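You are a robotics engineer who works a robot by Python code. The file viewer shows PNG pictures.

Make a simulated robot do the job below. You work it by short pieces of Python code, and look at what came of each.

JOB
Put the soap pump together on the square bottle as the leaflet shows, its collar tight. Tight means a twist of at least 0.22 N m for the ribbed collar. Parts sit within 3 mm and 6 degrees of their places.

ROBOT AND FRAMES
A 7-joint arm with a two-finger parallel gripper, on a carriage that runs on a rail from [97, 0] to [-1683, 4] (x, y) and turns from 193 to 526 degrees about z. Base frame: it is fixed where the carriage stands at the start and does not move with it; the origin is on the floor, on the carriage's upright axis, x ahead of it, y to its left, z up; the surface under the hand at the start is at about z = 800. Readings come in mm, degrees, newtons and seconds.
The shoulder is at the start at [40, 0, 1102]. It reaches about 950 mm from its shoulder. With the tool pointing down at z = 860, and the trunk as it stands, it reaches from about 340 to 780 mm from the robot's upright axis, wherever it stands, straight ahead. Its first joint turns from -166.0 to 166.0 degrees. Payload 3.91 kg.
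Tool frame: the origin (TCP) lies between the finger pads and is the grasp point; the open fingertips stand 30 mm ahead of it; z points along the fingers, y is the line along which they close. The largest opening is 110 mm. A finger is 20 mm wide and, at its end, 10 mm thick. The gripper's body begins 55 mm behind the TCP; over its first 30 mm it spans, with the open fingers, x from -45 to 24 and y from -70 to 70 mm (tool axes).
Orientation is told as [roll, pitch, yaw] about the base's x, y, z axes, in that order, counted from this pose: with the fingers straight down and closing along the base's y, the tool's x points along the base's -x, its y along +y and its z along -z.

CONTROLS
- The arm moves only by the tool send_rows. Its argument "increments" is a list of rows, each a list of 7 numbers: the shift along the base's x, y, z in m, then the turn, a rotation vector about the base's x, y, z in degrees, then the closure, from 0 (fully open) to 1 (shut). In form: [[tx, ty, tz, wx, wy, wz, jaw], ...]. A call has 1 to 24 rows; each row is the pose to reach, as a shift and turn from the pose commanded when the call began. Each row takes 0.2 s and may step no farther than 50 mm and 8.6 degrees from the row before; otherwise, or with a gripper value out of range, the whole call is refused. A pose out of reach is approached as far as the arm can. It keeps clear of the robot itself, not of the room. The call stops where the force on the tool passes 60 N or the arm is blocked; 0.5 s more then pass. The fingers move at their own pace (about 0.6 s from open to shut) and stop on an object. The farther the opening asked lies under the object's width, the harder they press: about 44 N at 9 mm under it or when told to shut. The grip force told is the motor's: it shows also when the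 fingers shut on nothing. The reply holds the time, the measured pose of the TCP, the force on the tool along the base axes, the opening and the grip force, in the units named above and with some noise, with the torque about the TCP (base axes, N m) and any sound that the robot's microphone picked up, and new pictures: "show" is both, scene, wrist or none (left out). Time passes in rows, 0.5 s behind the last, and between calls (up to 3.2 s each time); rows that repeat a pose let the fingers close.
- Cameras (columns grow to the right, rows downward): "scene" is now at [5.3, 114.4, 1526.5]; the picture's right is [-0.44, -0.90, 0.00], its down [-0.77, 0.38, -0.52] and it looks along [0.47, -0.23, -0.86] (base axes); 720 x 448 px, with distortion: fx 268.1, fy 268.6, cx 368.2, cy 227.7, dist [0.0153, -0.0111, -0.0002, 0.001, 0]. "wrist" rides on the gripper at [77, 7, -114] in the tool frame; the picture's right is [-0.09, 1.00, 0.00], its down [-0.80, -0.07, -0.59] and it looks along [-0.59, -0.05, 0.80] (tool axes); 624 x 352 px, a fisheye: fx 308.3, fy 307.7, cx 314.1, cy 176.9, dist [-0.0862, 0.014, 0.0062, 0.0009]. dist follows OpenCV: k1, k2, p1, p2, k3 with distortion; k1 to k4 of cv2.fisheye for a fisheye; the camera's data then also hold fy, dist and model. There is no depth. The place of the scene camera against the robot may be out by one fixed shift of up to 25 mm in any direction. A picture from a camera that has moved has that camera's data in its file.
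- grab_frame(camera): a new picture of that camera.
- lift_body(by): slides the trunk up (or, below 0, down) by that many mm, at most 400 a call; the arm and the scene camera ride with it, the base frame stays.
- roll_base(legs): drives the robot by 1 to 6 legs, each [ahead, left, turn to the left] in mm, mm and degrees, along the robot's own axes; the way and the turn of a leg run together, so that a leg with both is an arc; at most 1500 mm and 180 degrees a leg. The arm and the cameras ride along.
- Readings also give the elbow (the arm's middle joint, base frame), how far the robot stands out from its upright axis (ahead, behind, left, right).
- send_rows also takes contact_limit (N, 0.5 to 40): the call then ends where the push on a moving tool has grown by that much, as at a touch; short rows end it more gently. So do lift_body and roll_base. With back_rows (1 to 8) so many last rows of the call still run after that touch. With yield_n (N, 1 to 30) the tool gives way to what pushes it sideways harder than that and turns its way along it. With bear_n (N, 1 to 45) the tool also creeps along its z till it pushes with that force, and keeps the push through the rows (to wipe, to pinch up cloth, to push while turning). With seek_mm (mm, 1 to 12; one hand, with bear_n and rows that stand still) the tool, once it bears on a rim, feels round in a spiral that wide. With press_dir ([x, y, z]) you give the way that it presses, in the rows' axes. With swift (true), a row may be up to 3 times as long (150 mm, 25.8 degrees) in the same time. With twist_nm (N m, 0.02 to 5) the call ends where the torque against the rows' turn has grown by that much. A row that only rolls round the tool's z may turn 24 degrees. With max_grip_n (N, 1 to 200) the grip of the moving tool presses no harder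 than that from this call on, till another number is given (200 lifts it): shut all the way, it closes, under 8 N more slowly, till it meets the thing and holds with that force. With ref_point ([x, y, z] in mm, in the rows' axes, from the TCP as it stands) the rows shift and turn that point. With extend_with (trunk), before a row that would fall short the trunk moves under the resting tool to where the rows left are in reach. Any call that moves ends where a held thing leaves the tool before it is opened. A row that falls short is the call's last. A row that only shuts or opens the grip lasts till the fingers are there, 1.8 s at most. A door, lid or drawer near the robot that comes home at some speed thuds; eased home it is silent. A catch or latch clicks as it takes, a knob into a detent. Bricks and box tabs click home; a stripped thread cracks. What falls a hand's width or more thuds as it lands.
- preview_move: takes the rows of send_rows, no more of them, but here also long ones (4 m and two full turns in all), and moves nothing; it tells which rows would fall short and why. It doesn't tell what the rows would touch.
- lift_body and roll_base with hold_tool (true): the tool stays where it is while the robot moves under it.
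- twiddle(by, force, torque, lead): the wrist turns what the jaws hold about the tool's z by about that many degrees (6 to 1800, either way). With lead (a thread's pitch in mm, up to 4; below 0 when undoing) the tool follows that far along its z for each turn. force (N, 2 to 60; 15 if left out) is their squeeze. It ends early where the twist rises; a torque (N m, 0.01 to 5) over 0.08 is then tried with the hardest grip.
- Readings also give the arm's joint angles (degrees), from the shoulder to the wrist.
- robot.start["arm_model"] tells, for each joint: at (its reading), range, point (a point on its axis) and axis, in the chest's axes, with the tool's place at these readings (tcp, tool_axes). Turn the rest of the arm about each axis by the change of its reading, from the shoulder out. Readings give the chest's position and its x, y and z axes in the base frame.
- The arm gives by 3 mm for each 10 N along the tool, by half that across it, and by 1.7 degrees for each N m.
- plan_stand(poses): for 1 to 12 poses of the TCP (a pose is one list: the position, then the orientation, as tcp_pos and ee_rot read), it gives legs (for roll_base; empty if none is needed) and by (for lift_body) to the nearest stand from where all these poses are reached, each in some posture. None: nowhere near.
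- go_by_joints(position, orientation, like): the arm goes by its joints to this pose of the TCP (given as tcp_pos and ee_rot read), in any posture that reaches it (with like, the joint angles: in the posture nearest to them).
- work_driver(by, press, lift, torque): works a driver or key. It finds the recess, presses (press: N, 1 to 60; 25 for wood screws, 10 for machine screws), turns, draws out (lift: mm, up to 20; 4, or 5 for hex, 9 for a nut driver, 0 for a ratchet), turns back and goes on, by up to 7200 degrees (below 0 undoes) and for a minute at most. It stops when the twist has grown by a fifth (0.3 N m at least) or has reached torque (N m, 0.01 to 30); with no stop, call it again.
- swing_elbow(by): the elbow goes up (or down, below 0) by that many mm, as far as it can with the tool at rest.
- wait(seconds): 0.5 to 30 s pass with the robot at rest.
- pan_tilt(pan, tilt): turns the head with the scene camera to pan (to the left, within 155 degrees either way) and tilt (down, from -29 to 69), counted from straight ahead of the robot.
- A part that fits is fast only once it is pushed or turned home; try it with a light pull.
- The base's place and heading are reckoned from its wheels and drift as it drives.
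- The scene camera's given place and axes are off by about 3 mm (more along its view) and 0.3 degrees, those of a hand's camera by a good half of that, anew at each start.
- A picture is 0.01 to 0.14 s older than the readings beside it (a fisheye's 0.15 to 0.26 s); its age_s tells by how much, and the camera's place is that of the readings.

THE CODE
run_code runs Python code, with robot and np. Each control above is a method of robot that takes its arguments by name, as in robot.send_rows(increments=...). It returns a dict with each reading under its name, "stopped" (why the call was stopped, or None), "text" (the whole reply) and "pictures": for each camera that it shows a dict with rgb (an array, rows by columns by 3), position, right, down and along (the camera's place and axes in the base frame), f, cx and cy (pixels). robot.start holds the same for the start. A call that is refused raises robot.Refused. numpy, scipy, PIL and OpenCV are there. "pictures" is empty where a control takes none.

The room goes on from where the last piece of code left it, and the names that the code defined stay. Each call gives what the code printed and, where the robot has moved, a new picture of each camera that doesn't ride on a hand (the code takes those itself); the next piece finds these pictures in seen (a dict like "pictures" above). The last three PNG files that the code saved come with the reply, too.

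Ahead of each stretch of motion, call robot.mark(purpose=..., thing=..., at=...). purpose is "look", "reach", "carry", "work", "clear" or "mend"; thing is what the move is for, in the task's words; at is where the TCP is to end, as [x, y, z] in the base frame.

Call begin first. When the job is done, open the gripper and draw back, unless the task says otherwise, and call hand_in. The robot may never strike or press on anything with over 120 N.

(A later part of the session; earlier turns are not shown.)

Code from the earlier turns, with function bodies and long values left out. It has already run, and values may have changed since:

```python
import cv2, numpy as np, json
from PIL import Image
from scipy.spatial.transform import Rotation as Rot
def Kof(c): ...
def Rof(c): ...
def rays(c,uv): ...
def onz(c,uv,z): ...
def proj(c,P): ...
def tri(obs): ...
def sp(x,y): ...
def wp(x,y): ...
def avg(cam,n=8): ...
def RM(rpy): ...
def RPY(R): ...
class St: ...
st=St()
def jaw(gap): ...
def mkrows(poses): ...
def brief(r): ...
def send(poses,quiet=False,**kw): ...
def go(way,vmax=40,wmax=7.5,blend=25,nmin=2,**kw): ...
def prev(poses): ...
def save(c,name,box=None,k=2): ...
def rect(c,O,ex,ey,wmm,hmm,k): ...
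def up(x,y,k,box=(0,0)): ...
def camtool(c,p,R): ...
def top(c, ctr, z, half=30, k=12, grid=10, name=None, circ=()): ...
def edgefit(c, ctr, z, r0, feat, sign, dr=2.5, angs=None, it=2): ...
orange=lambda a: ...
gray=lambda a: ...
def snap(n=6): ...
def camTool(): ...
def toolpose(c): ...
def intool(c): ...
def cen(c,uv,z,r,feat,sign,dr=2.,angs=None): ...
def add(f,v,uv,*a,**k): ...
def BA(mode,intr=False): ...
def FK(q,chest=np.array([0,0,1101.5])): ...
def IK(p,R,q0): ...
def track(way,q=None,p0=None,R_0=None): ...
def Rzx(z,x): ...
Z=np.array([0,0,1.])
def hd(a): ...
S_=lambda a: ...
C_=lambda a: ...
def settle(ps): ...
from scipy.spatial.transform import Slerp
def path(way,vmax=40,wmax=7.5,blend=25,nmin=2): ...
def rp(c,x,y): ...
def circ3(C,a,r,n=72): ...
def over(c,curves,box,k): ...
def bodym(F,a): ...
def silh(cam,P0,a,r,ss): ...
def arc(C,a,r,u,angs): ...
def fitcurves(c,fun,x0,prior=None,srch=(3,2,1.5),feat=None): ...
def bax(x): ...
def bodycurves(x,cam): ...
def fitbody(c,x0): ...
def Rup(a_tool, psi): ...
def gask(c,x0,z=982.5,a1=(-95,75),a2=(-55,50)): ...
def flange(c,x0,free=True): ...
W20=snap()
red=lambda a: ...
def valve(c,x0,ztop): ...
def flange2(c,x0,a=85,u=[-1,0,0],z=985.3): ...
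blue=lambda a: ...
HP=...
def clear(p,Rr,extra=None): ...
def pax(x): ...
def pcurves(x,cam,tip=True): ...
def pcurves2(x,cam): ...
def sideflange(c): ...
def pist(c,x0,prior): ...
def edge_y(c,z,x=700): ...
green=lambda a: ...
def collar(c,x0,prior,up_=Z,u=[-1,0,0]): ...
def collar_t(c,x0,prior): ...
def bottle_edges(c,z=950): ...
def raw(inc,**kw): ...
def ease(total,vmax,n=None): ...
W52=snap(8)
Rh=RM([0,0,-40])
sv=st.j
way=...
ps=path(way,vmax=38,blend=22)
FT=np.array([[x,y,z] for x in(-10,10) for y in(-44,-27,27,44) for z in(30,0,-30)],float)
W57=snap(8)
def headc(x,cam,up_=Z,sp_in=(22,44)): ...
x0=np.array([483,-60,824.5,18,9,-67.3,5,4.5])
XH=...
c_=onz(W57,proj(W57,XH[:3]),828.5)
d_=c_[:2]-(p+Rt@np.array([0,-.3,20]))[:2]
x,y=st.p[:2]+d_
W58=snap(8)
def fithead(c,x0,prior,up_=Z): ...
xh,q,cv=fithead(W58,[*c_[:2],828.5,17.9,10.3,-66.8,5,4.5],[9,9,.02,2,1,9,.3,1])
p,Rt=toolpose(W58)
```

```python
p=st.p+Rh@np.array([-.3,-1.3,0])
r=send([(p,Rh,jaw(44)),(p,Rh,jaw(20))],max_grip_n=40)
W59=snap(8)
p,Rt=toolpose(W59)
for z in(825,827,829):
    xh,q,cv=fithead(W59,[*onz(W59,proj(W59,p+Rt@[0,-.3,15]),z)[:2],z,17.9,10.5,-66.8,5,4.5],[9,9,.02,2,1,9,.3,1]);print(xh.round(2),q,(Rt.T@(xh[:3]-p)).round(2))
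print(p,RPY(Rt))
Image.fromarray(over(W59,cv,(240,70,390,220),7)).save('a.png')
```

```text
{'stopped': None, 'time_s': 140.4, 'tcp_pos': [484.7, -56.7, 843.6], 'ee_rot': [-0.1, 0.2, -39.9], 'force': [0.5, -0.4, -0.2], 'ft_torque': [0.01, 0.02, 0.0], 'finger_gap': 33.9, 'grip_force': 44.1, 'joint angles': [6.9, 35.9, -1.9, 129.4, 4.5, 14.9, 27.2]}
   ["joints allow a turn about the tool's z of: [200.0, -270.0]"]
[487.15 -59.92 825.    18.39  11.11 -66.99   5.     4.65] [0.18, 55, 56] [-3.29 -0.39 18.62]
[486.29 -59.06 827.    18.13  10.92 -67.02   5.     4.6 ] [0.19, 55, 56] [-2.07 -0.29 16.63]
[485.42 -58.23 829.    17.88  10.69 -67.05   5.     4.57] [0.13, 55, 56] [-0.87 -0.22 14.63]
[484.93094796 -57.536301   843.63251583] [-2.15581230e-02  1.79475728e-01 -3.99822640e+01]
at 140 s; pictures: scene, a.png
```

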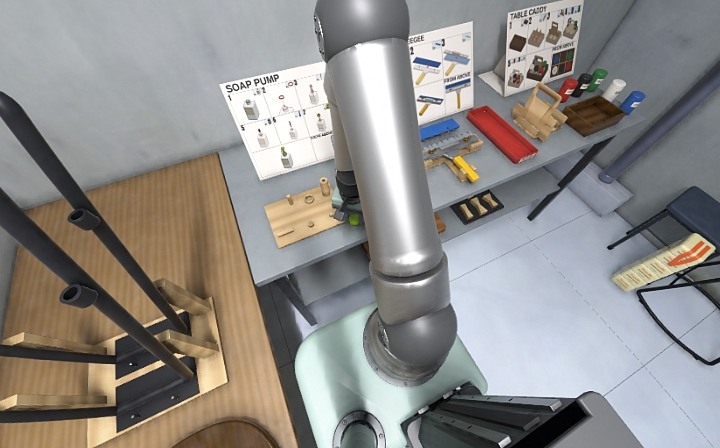

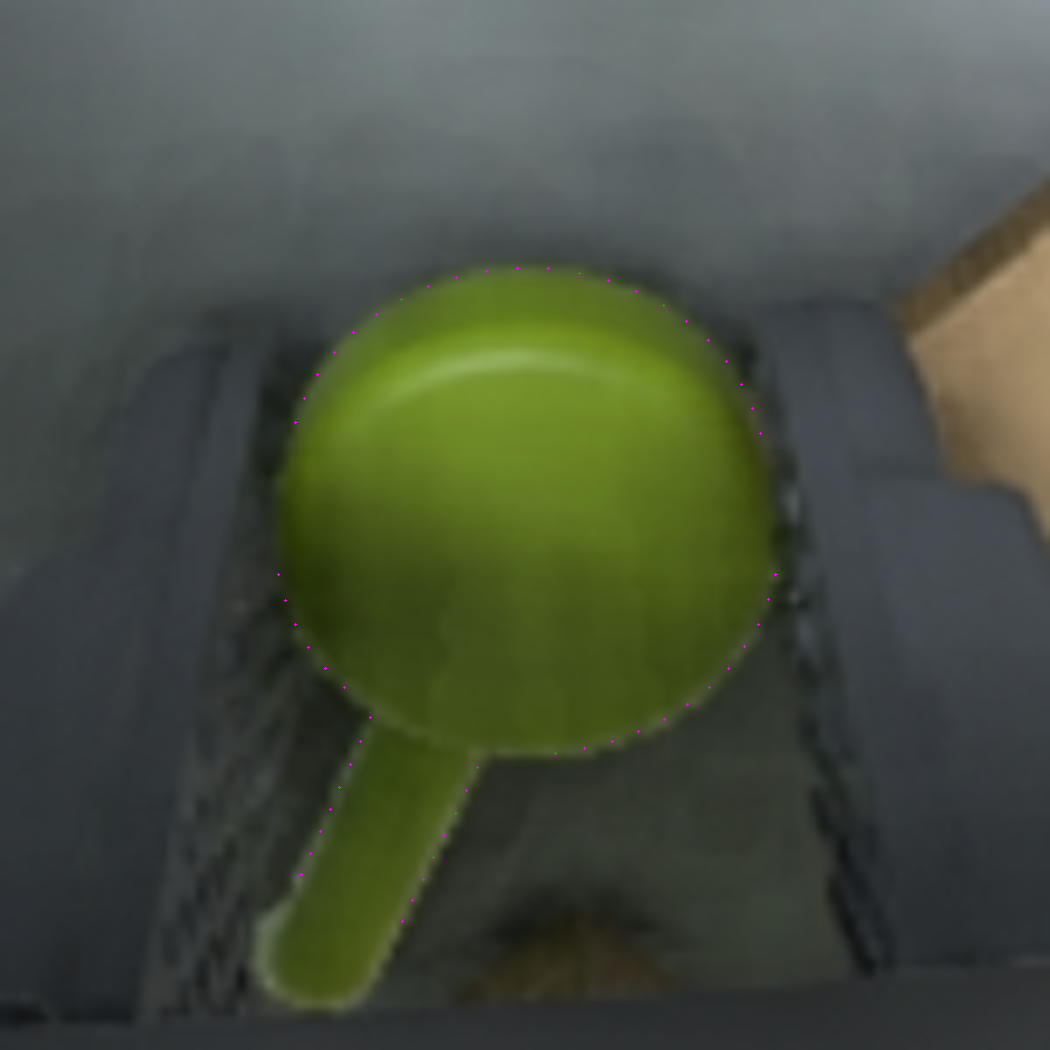

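```python
HT=np.array([-.9,-.2,14.6]); Rg=RM([0,0,-154.3])
sl4=Slerp([0,1],Rot.from_matrix([Rh,Rg]))
hov=np.array([586.5,-152,1095])-27*hd(25.7)
way=[(st.p+[-2,2,70],sl4(.05).as_matrix(),None),((500,-85,1075),sl4(.55).as_matrix(),None),(hov,Rg,None)]
ps=path(way,vmax=38,wmax=8)
EX=np.array([[x,y,z] for x in(-18,18) for y in(-35,0,35) for z in(43,30,0,-30)]+[[-55,-28,25]],float)
for p,Rr,j in ps:
    P=p+np.vstack([HP,EX])@Rr.T; ds=np.linalg.norm(np.c_[P[:,0]-586,P[:,1]+152,np.maximum(0,P[:,2]-1041)],axis=1).min()-6
    print(p.round(),clear(p,Rr,EX)[:3],round(ds))
pr=prev(ps)
if 'every row' in pr['text']:
    robot.mark(purpose='carry',thing='pump head',at=[586,-152,1072])
    send(ps)
    W60=snap(10); save(W60,'a.png',(230,0,400,220),5.5); print(toolpose(W60)[0])
    S11=avg('scene',10); save(S11,'b.png',(335,90,405,180),11)
```

```text
[485. -56. 859.] [31, 61, 62] 78
[484. -56. 891.] [32, 68, 85] 79
[485. -57. 922.] [36, 67, 94] 84
[487. -61. 945.] [47, 61, 96] 80
[489. -65. 967.] [44, 61, 104] 71
[491. -69. 989.] [34, 68, 117] 57
[ 493.  -73. 1011.] [27, 60, 129] 49
[ 496.  -77. 1033.] [35, 52, 143] 54
[ 498.  -81. 1055.] [54, 53, 160] 68
[ 502.  -87. 1073.] [70, 58, 175] 61
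[ 511.  -98. 1078.] [76, 57, 181] 49
[ 520. -110. 1081.] [78, 56, 187] 39
[ 530. -123. 1085.] [82, 55, 194] 23
[ 539. -135. 1088.] [85, 58, 199] 5
[ 549. -147. 1091.] [88, 61, 199] 8
[ 557. -157. 1093.] [90, 63, 201] 11
[ 561. -162. 1095.] [92, 65, 202] 8
[ 562. -164. 1095.] [92, 65, 203] 8
every row is in reach
{'stopped': None, 'time_s': 144.3, 'tcp_pos': [561.2, -164.6, 1095.7], 'ee_rot': [-0.1, 0.3, -154.4], 'force': [0.0, 0.5, -0.1], 'ft_torque': [-0.02, -0.01, -0.02], 'finger_gap': 33.9, 'grip_force': 43.8, 'joint angles': [-4.8, 20.0, -30.5, 103.1, 11.8, 59.9, 124.4]}
   ["joints allow a turn about the tool's z of: [90.0, -360.0]"]
[ 559.20662795 -165.11709438 1095.74731779]
at 144 s; pictures: scene, a.png, b.png
```

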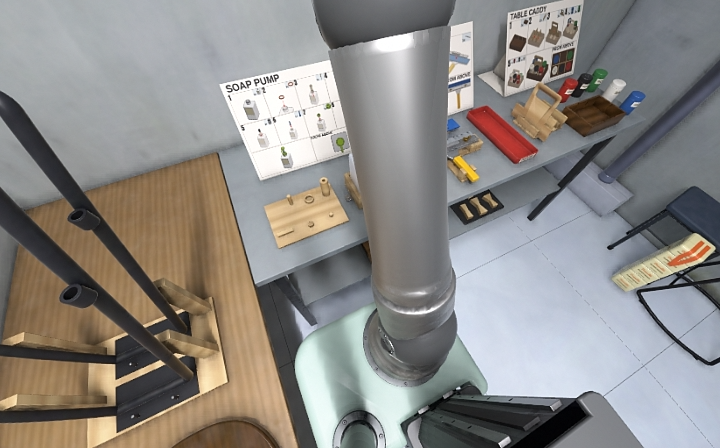

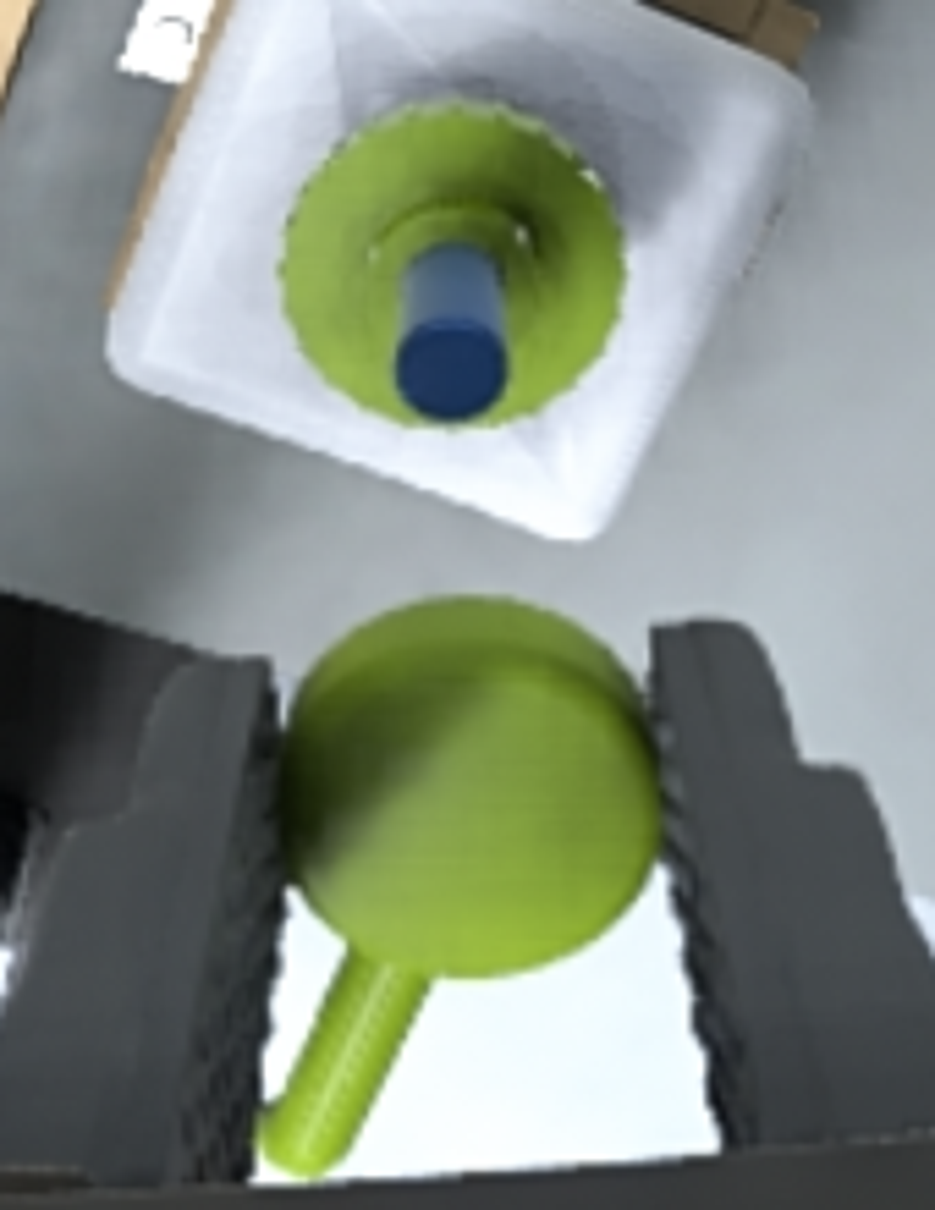

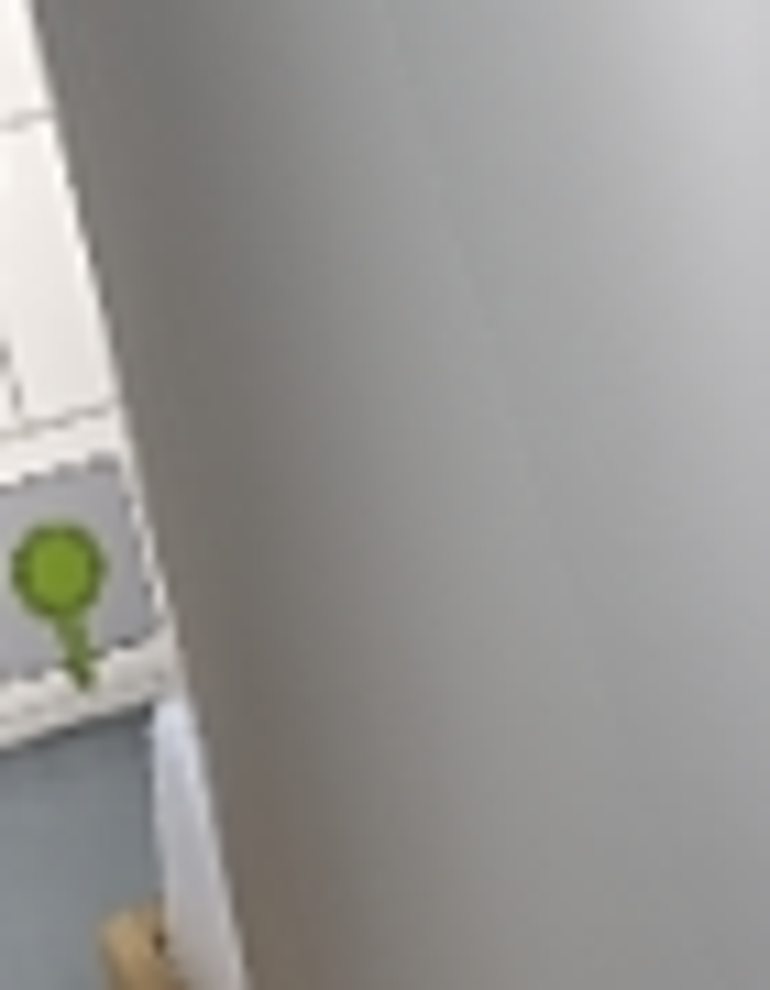

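```python
uS=-hd(25.7)
ST={}
for z in(1038.5,1040,1041.5):
    s_,*q=fitcurves(W60,lambda x:[arc(np.array([x[0],x[1],z-.6]),Z,x[2],uS,range(-100,101,10))],[*onz(W60,up(452,372,5.5,(230,0)),z)[:2],5.9]);print(z,s_.round(2),q);ST[z]=s_
def coltop(c,x0,rng=range(0,360,6),u=uS):
    return fitcurves(c,lambda x:[arc(np.array([x[0],x[1],988.2]),Z,x[2],u,rng)],x0,feat=green)
ctp=coltop(W60,[*onz(W60,up(453,270,5.5,(230,0)),988.2)[:2],22.8],list(range(20,100,4)))
ctp=fitcurves(W60,lambda x:[arc(np.array([x[0],x[1],988.2]),Z,x[2],uS,range(20,105,4)),arc(np.array([x[0],x[1],988.2]),Z,x[2],uS,range(-104,-19,4))],[*onz(W60,up(453,270,5.5,(230,0)),988.2)[:2],22.8],feat=green);print('collar',ctp)
xh,q,cv=fithead(intool(W60),[-.9,-.2,14.6,17.9,10.7,180+27.05,5,4.5],[9,9,.02,2,1,9,.3,1],up_=-Z);print(xh.round(2),q)
p,Rt=toolpose(W60);print('socket',p+Rt@np.array([xh[0],xh[1],43.6]),RPY(Rt)); d_=Rt@np.array([C_(xh[5]),S_(xh[5]),0]);print('spout',np.degrees(np.arctan2(d_[1],d_[0])))
e=onz(W60,[up(150,386,5.5,(230,0)),up(530,533,5.5,(230,0))],950);print('front edge',np.degrees(np.arctan2(*(e[1]-e[0])[1::-1])))
Image.fromarray(top(W60,(586,-152),950,65,7)).save('a.png')
```

```text
1038.5 [ 586.01 -152.96    5.88] [0.11, 19, 21]
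1040 [ 586.43 -152.81    5.86] [0.12, 19, 21]
1041.5 [ 586.82 -152.67    5.81] [0.1, 19, 21]
collar (array([ 586.37227633, -152.44662996,   22.79305945]), 0.11, 44, 44)
[ -1.11  -0.24  14.6   17.6   11.55 207.19   5.     4.24] [0.1, 55, 56]
socket [ 558.24574619 -165.23673819 1052.14332894] [-8.15772476e-02  2.47825108e-01 -1.54454887e+02]
spout 178.3502271035545
front edge -93.50694193921986
at 144 s; pictures: a.png
```

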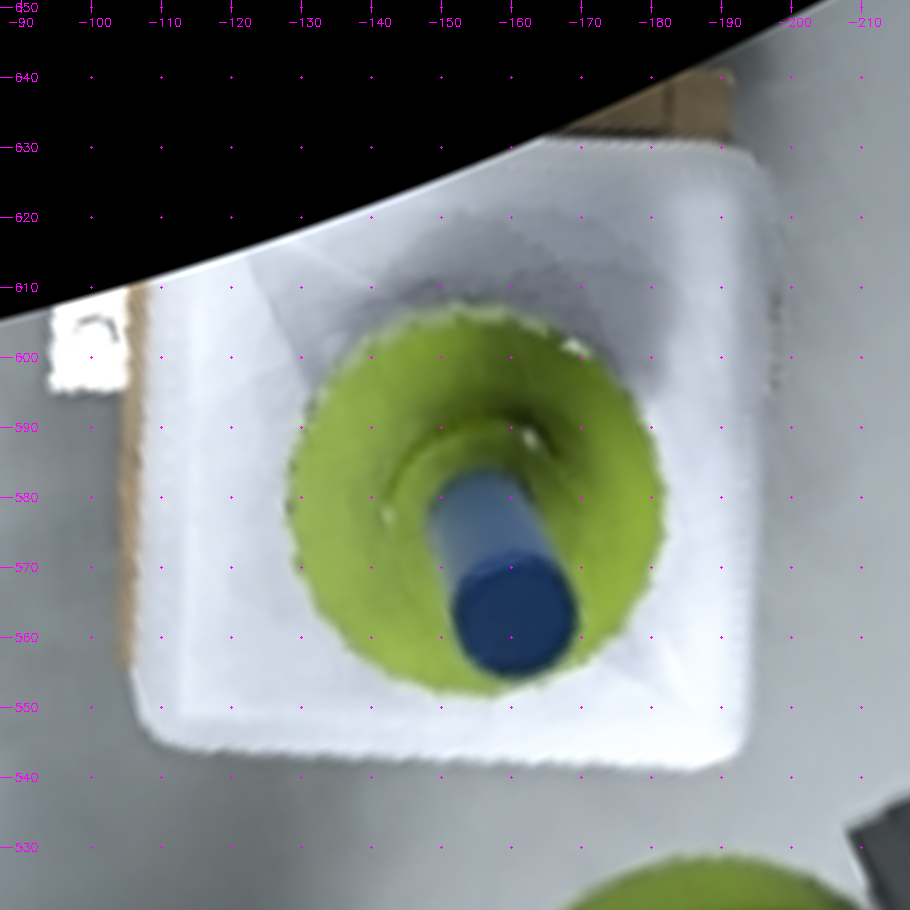

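```python
x,y=st.p[0]+28.05,st.p[1]+12.4
go([((x,y,1092),Rg,None),((x,y,1087.5),Rg,None)],vmax=12,blend=5)
W61=snap(10); save(W61,'a.png',(230,20,400,220),5.5)
p,Rt=toolpose(W61); so=p+Rt@np.array([-1.0,-.22,43.6]); print('socket',so)
ct2=fitcurves(W61,lambda x:[arc(np.array([x[0],x[1],988.2]),Z,22.79,uS,range(80,125,3)),arc(np.array([x[0],x[1],988.2]),Z,22.79,uS,range(-124,-79,3)),arc(np.array([x[0],x[1],x[2]]),Z,22.79,uS,range(150,211,4))],[586.4,-152.4,988.2],prior=[9,9,.01],feat=lambda a:a[...,1]-.5*a[...,2]);print(ct2)
Image.fromarray(top(W61,(586,-152),988.2,32,12,circ=[(so[0],so[1],22.8)])).save('b.png')
```

```text
{'stopped': None, 'time_s': 146.0, 'tcp_pos': [588.4, -150.4, 1087.0], 'ee_rot': [-0.1, 0.3, -154.3], 'force': [-0.6, 0.7, -0.1], 'ft_torque': [0.02, -0.02, 0.04], 'finger_gap': 33.9, 'grip_force': 43.7, 'joint angles': [-5.4, 23.6, -29.4, 99.2, 13.3, 60.4, 125.8]}
   ["joints allow a turn about the tool's z of: [80.0, -360.0]"]
socket [ 585.72719753 -153.19065848 1042.42278379]
(array([ 585.82550891, -153.18039853,  988.1999978 ]), 0.39, 45, 46)
at 146 s; pictures: scene, a.png, b.png
```

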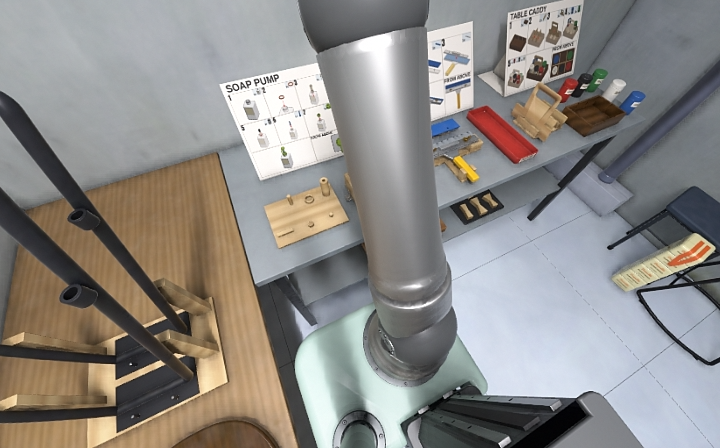

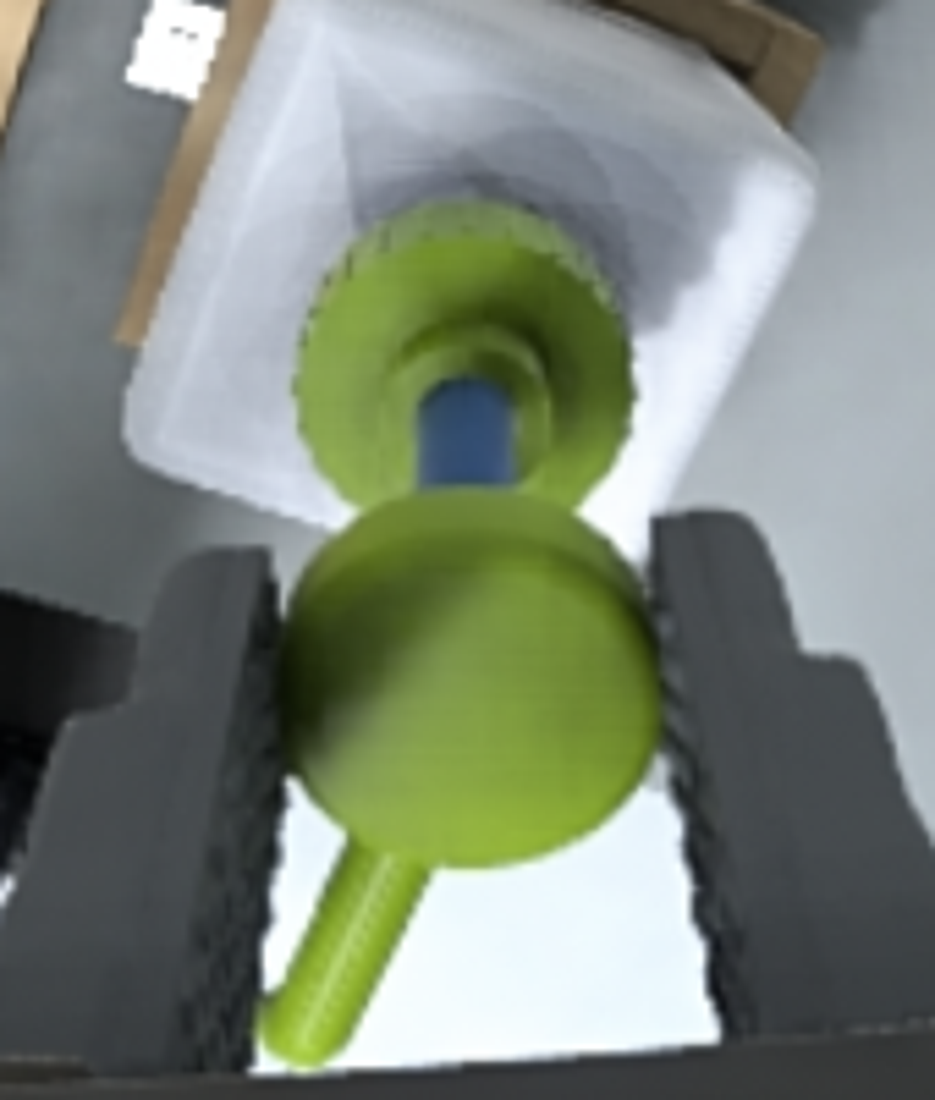

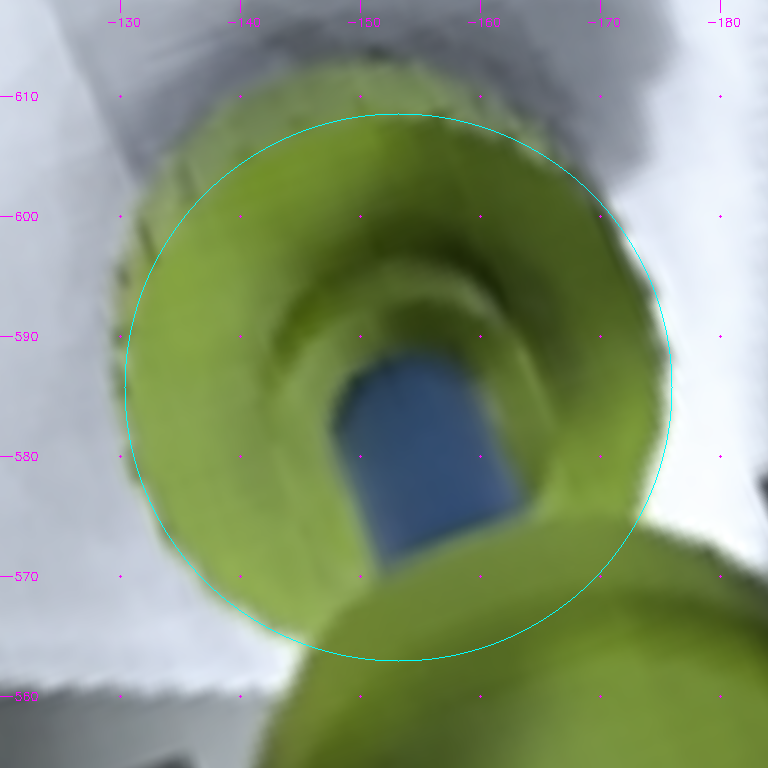

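```python
x,y=st.p[0]-.1,st.p[1]+.1
r=send([((x,y,z),Rg,st.j) for z in np.arange(1086,1061,-1.5)],contact_limit=6)
W62=snap(10); save(W62,'a.png',(230,20,400,220),5.5); print(toolpose(W62)[0])
print(fithead(intool(W62),[-.9,-.2,14.6,17.9,10.7,180+27.05,5,4.5],[9,9,.02,2,1,9,.3,1],up_=-Z)[0].round(2))
```

```text
{'stopped': "stopped in row 10: the force on the tool changed by as much as was asked; the commanded pose now lies on the row's line, as far along as the tool got", 'time_s': 148.5, 'tcp_pos': [589.2, -152.1, 1075.4], 'ee_rot': [-0.1, 0.2, -154.3], 'force': [0.1, -0.4, -0.1], 'ft_torque': [0.02, 0.03, 0.0], 'finger_gap': 33.9, 'grip_force': 44.5, 'joint angles': [-5.1, 24.4, -29.2, 99.9, 13.8, 59.1, 125.4]}
   ["joints allow a turn about the tool's z of: [80.0, -360.0]", "stopped in row 10: the force on the tool changed by as much as was asked; the commanded pose now lies on the row's line, as far along as the tool got"]
[ 586.66905964 -152.75722928 1075.51693001]
[ -1.19  -0.23  14.6   17.59  11.79 207.2    5.     4.2 ]
at 149 s; pictures: scene, a.png
```

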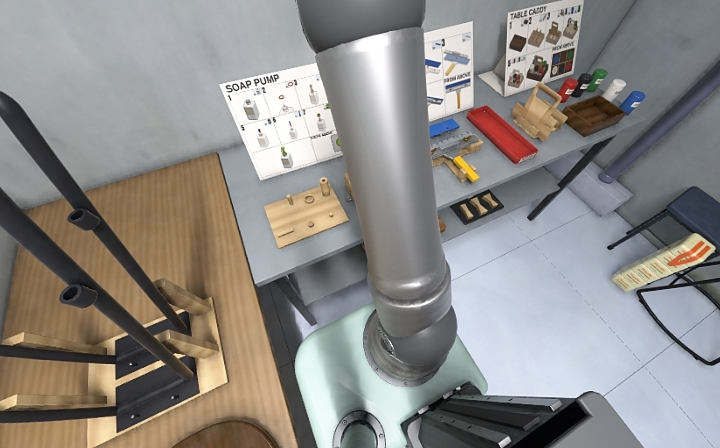

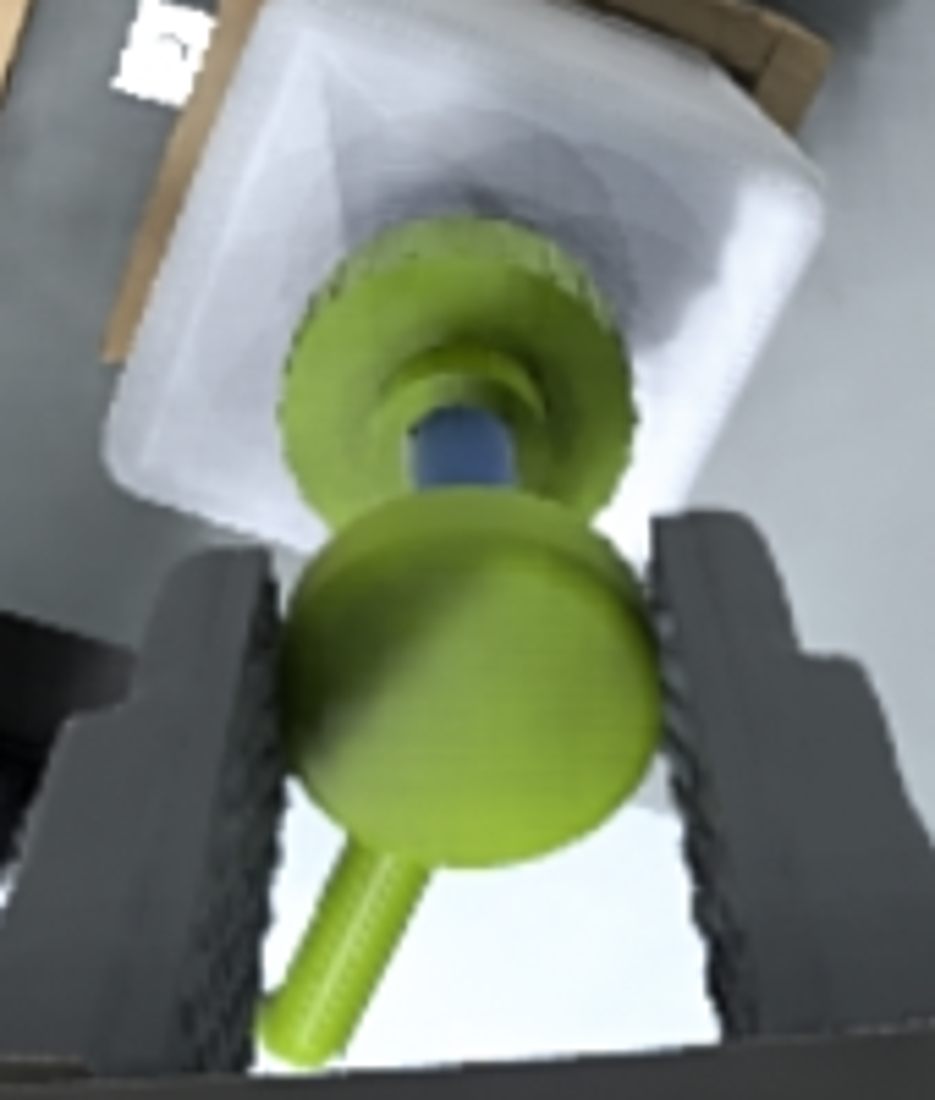

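```python
robot.mark(purpose='work',thing='pump head',at=[589,-152,1069])
r=raw([[0,0,-z/1000,0,0,0,st.j] for z in np.arange(1.5,22,1.5)],contact_limit=30)
W63=snap(10); save(W63,'a.png',(230,20,400,220),5.5); print(toolpose(W63)[0])
print(fithead(intool(W63),[-.9,-.2,14.6,17.9,10.7,180+27.05,5,4.5],[9,9,.02,2,1,9,.3,1],up_=-Z)[0].round(2))
```

```text
{'stopped': "stopped in row 14: the force on the tool changed by as much as was asked; the commanded pose now lies on the row's line, as far along as the tool got", 'time_s': 151.9, 'tcp_pos': [590.6, -152.0, 1070.6], 'ee_rot': [0.1, 0.4, -154.4], 'force': [0.2, -0.3, 2.3], 'ft_torque': [0.01, -0.01, 0.03], 'finger_gap': 33.9, 'grip_force': 43.7, 'joint angles': [-5.0, 24.8, -29.1, 100.4, 14.2, 58.1, 125.1]}
   ["joints allow a turn about the tool's z of: [80.0, -360.0]", 'heard: snap', "stopped in row 14: the force on the tool changed by as much as was asked; the commanded pose now lies on the row's line, as far along as the tool got"]
[ 589.0744786  -153.19849895 1069.40331365]
[-1.2600e+00 -1.8000e-01  1.4600e+01  1.7590e+01  1.1790e+01  2.0728e+02
  5.0000e+00  4.2100e+00]
at 152 s; pictures: scene, a.png
```

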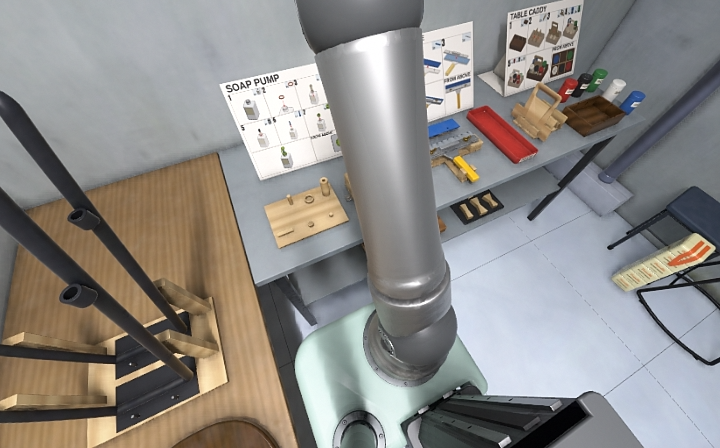

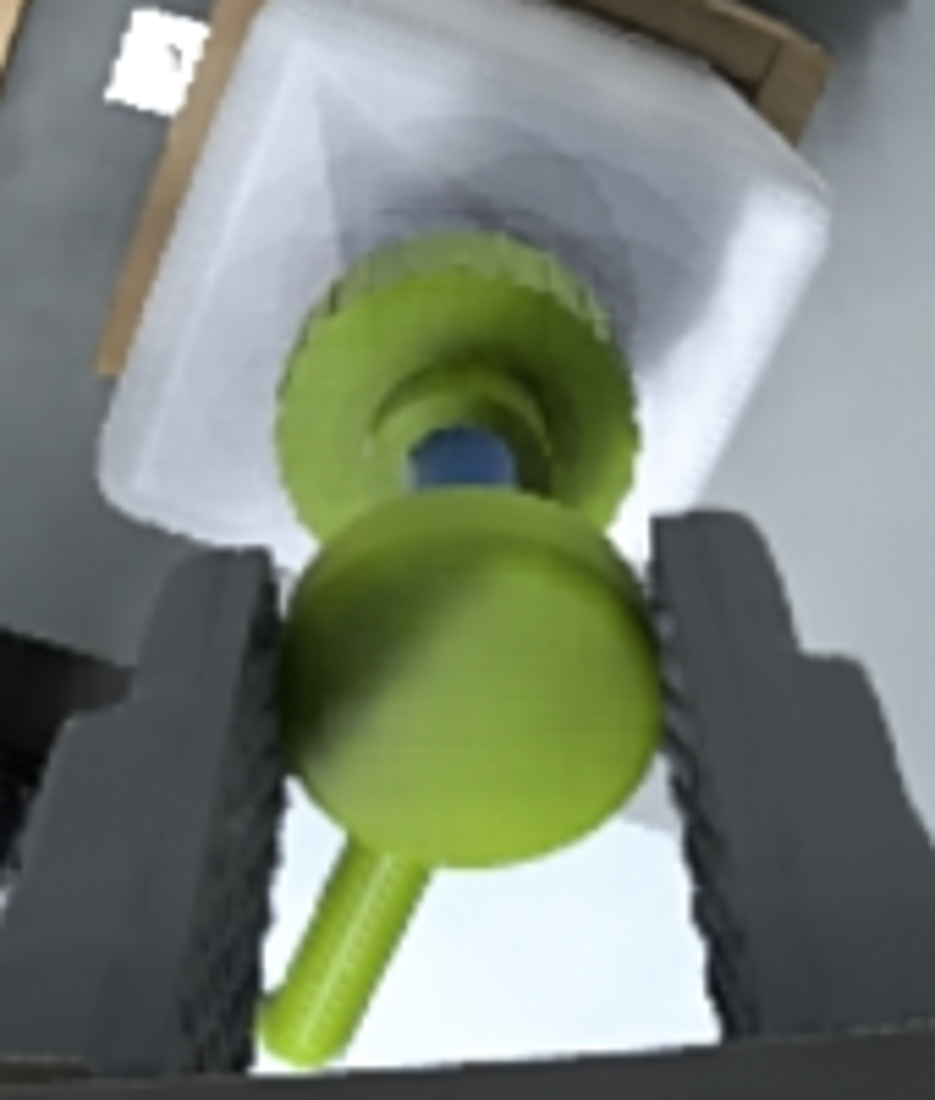

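```python
robot.mark(purpose='clear',thing='pump head',at=[480,-340,1160])
Rg=st.R.copy();p0=st.p.copy()
send([(p0,Rg,jaw(58))])
go([(p0+[-2,0,35],Rg,None),(p0+[-22,-14,62],Rg,jaw(100))],vmax=25,blend=12)
W64=snap(10); save(W64,'a.png',(200,0,430,220),5)
xh,q,cv=fithead(W64,[586.5,-152.5,1055.5,17.8,10.7,178,5,4.5],[9,9,2,.05,1,9,.3,1]);print(xh.round(2),q)
Image.fromarray(np.hstack([top(W64,(575,-152),950,75,4.5),top(W64,(575,-152),1052,75,4.5)])).save('b.png')
go([((480,-340,1160),RM([0,0,-100]),0)])
S12=avg('scene',12); save(S12,'c.png',(250,70,450,260),6)
```

```text
{'stopped': None, 'time_s': 152.4, 'tcp_pos': [589.9, -152.1, 1069.5], 'ee_rot': [0.1, 0.4, -154.4], 'force': [0.4, 0.1, 0.2], 'ft_torque': [-0.02, -0.01, -0.03], 'finger_gap': 57.8, 'grip_force': 0.0, 'joint angles': [-5.1, 24.8, -29.1, 100.6, 14.2, 57.9, 125.1]}
   ['mean force: [-0.21, 0.02, 0.98]', "joints allow a turn about the tool's z of: [80.0, -360.0]"]
{'stopped': None, 'time_s': 154.2, 'tcp_pos': [567.2, -164.0, 1131.0], 'ee_rot': [0.1, 0.0, -154.3], 'force': [-0.4, 0.3, 0.3], 'ft_torque': [-0.01, 0.01, 0.0], 'finger_gap': 102.3, 'grip_force': 0.0, 'joint angles': [-5.4, 18.8, -31.3, 98.6, 10.6, 65.4, 125.4]}
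   ["joints allow a turn about the tool's z of: [50.0, -310.0]"]
[ 584.9  -152.24 1050.75   17.8    10.36  178.4     5.      4.45] [0.19, 56, 56]
{'stopped': None, 'time_s': 156.6, 'tcp_pos': [478.3, -340.8, 1157.8], 'ee_rot': [-0.1, -0.1, -99.9], 'force': [0.3, 0.1, -0.8], 'ft_torque': [0.05, -0.02, -0.01], 'finger_gap': 109.3, 'grip_force': 0.1, 'joint angles': [20.7, 19.5, -28.0, 92.5, 9.3, 70.4, 49.5]}
   ["joints allow a turn about the tool's z of: [160.0, -230.0]"]
at 157 s; pictures: scene, a.png, b.png, c.png
```

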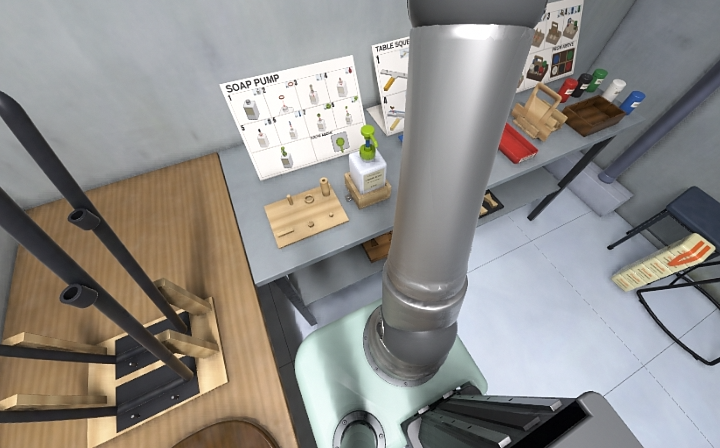

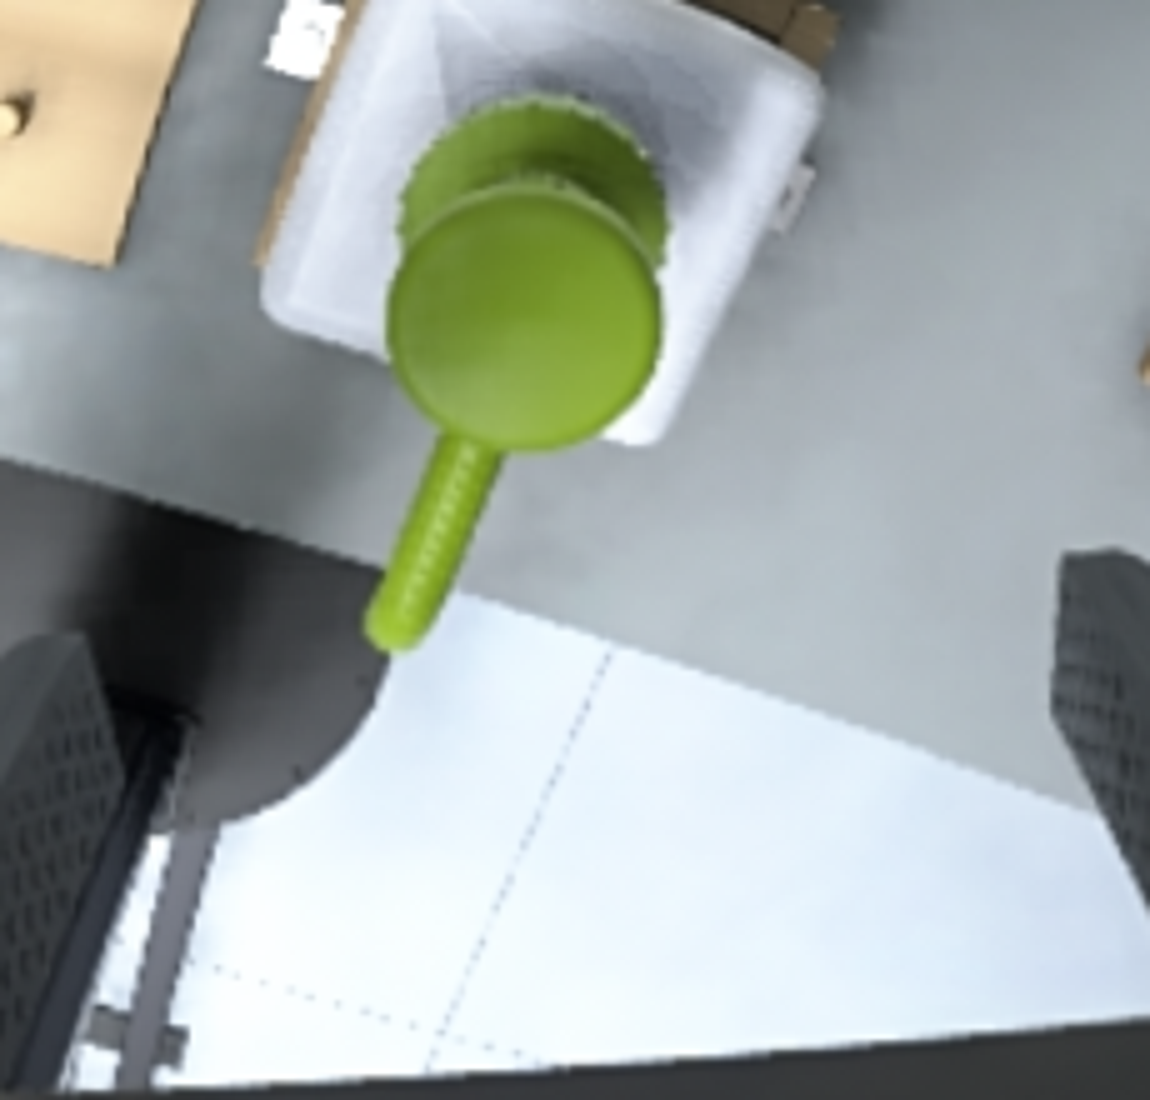

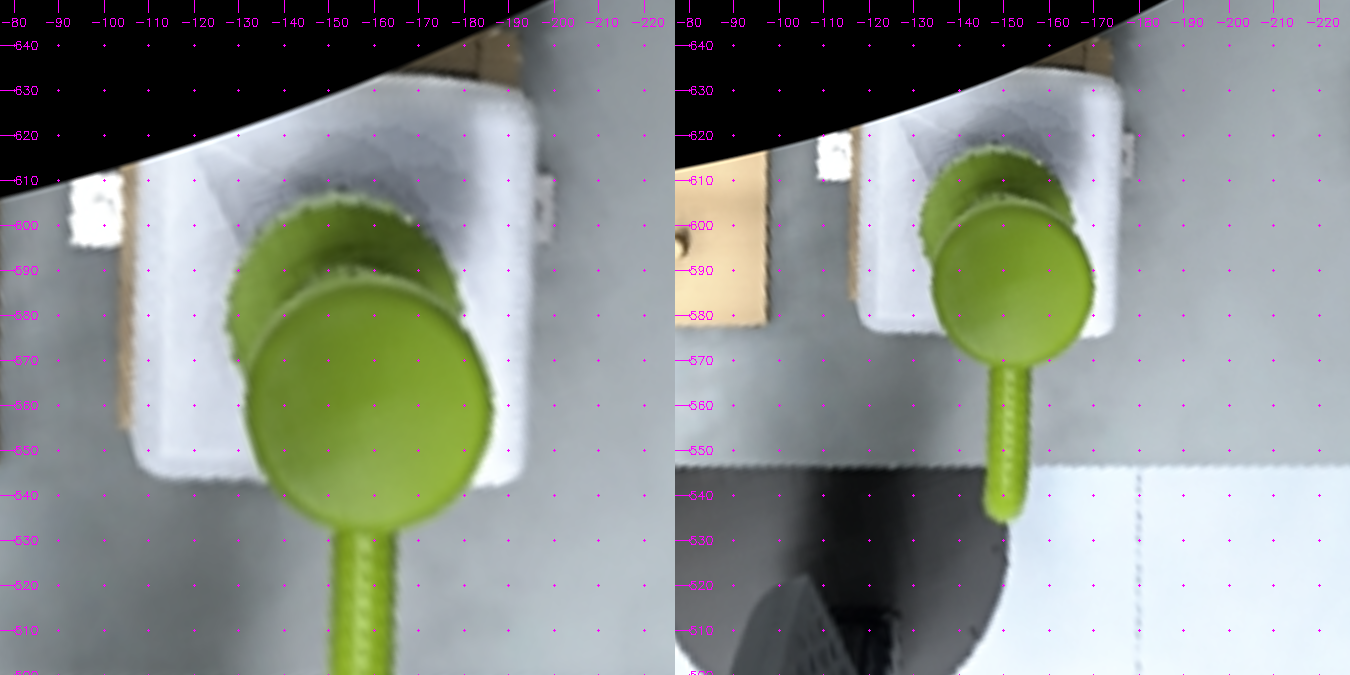

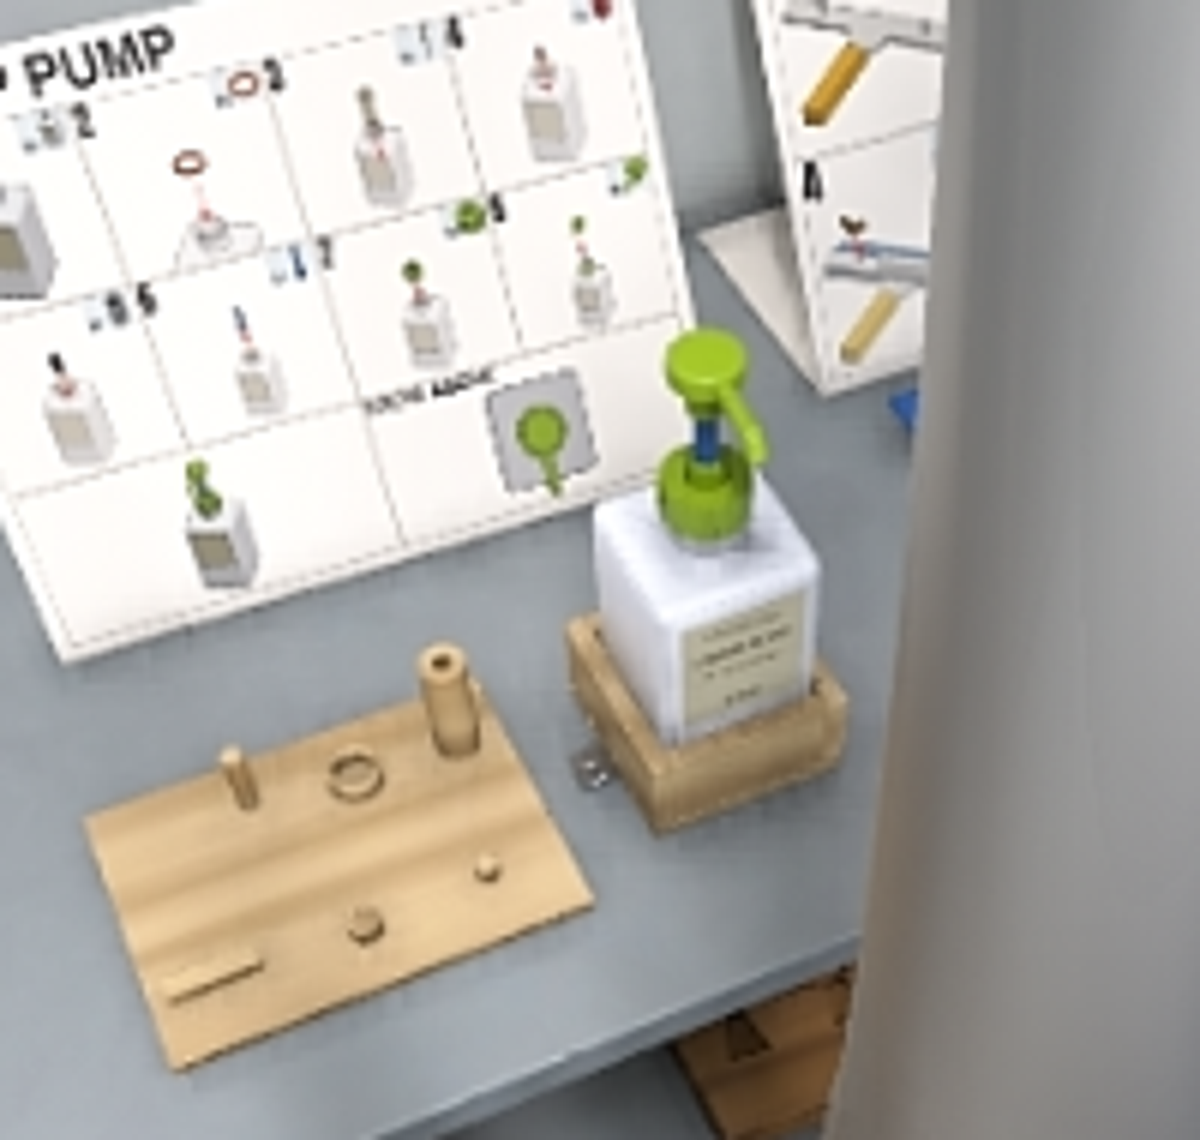

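Request:
hand_in()

```text
Handed in.
```

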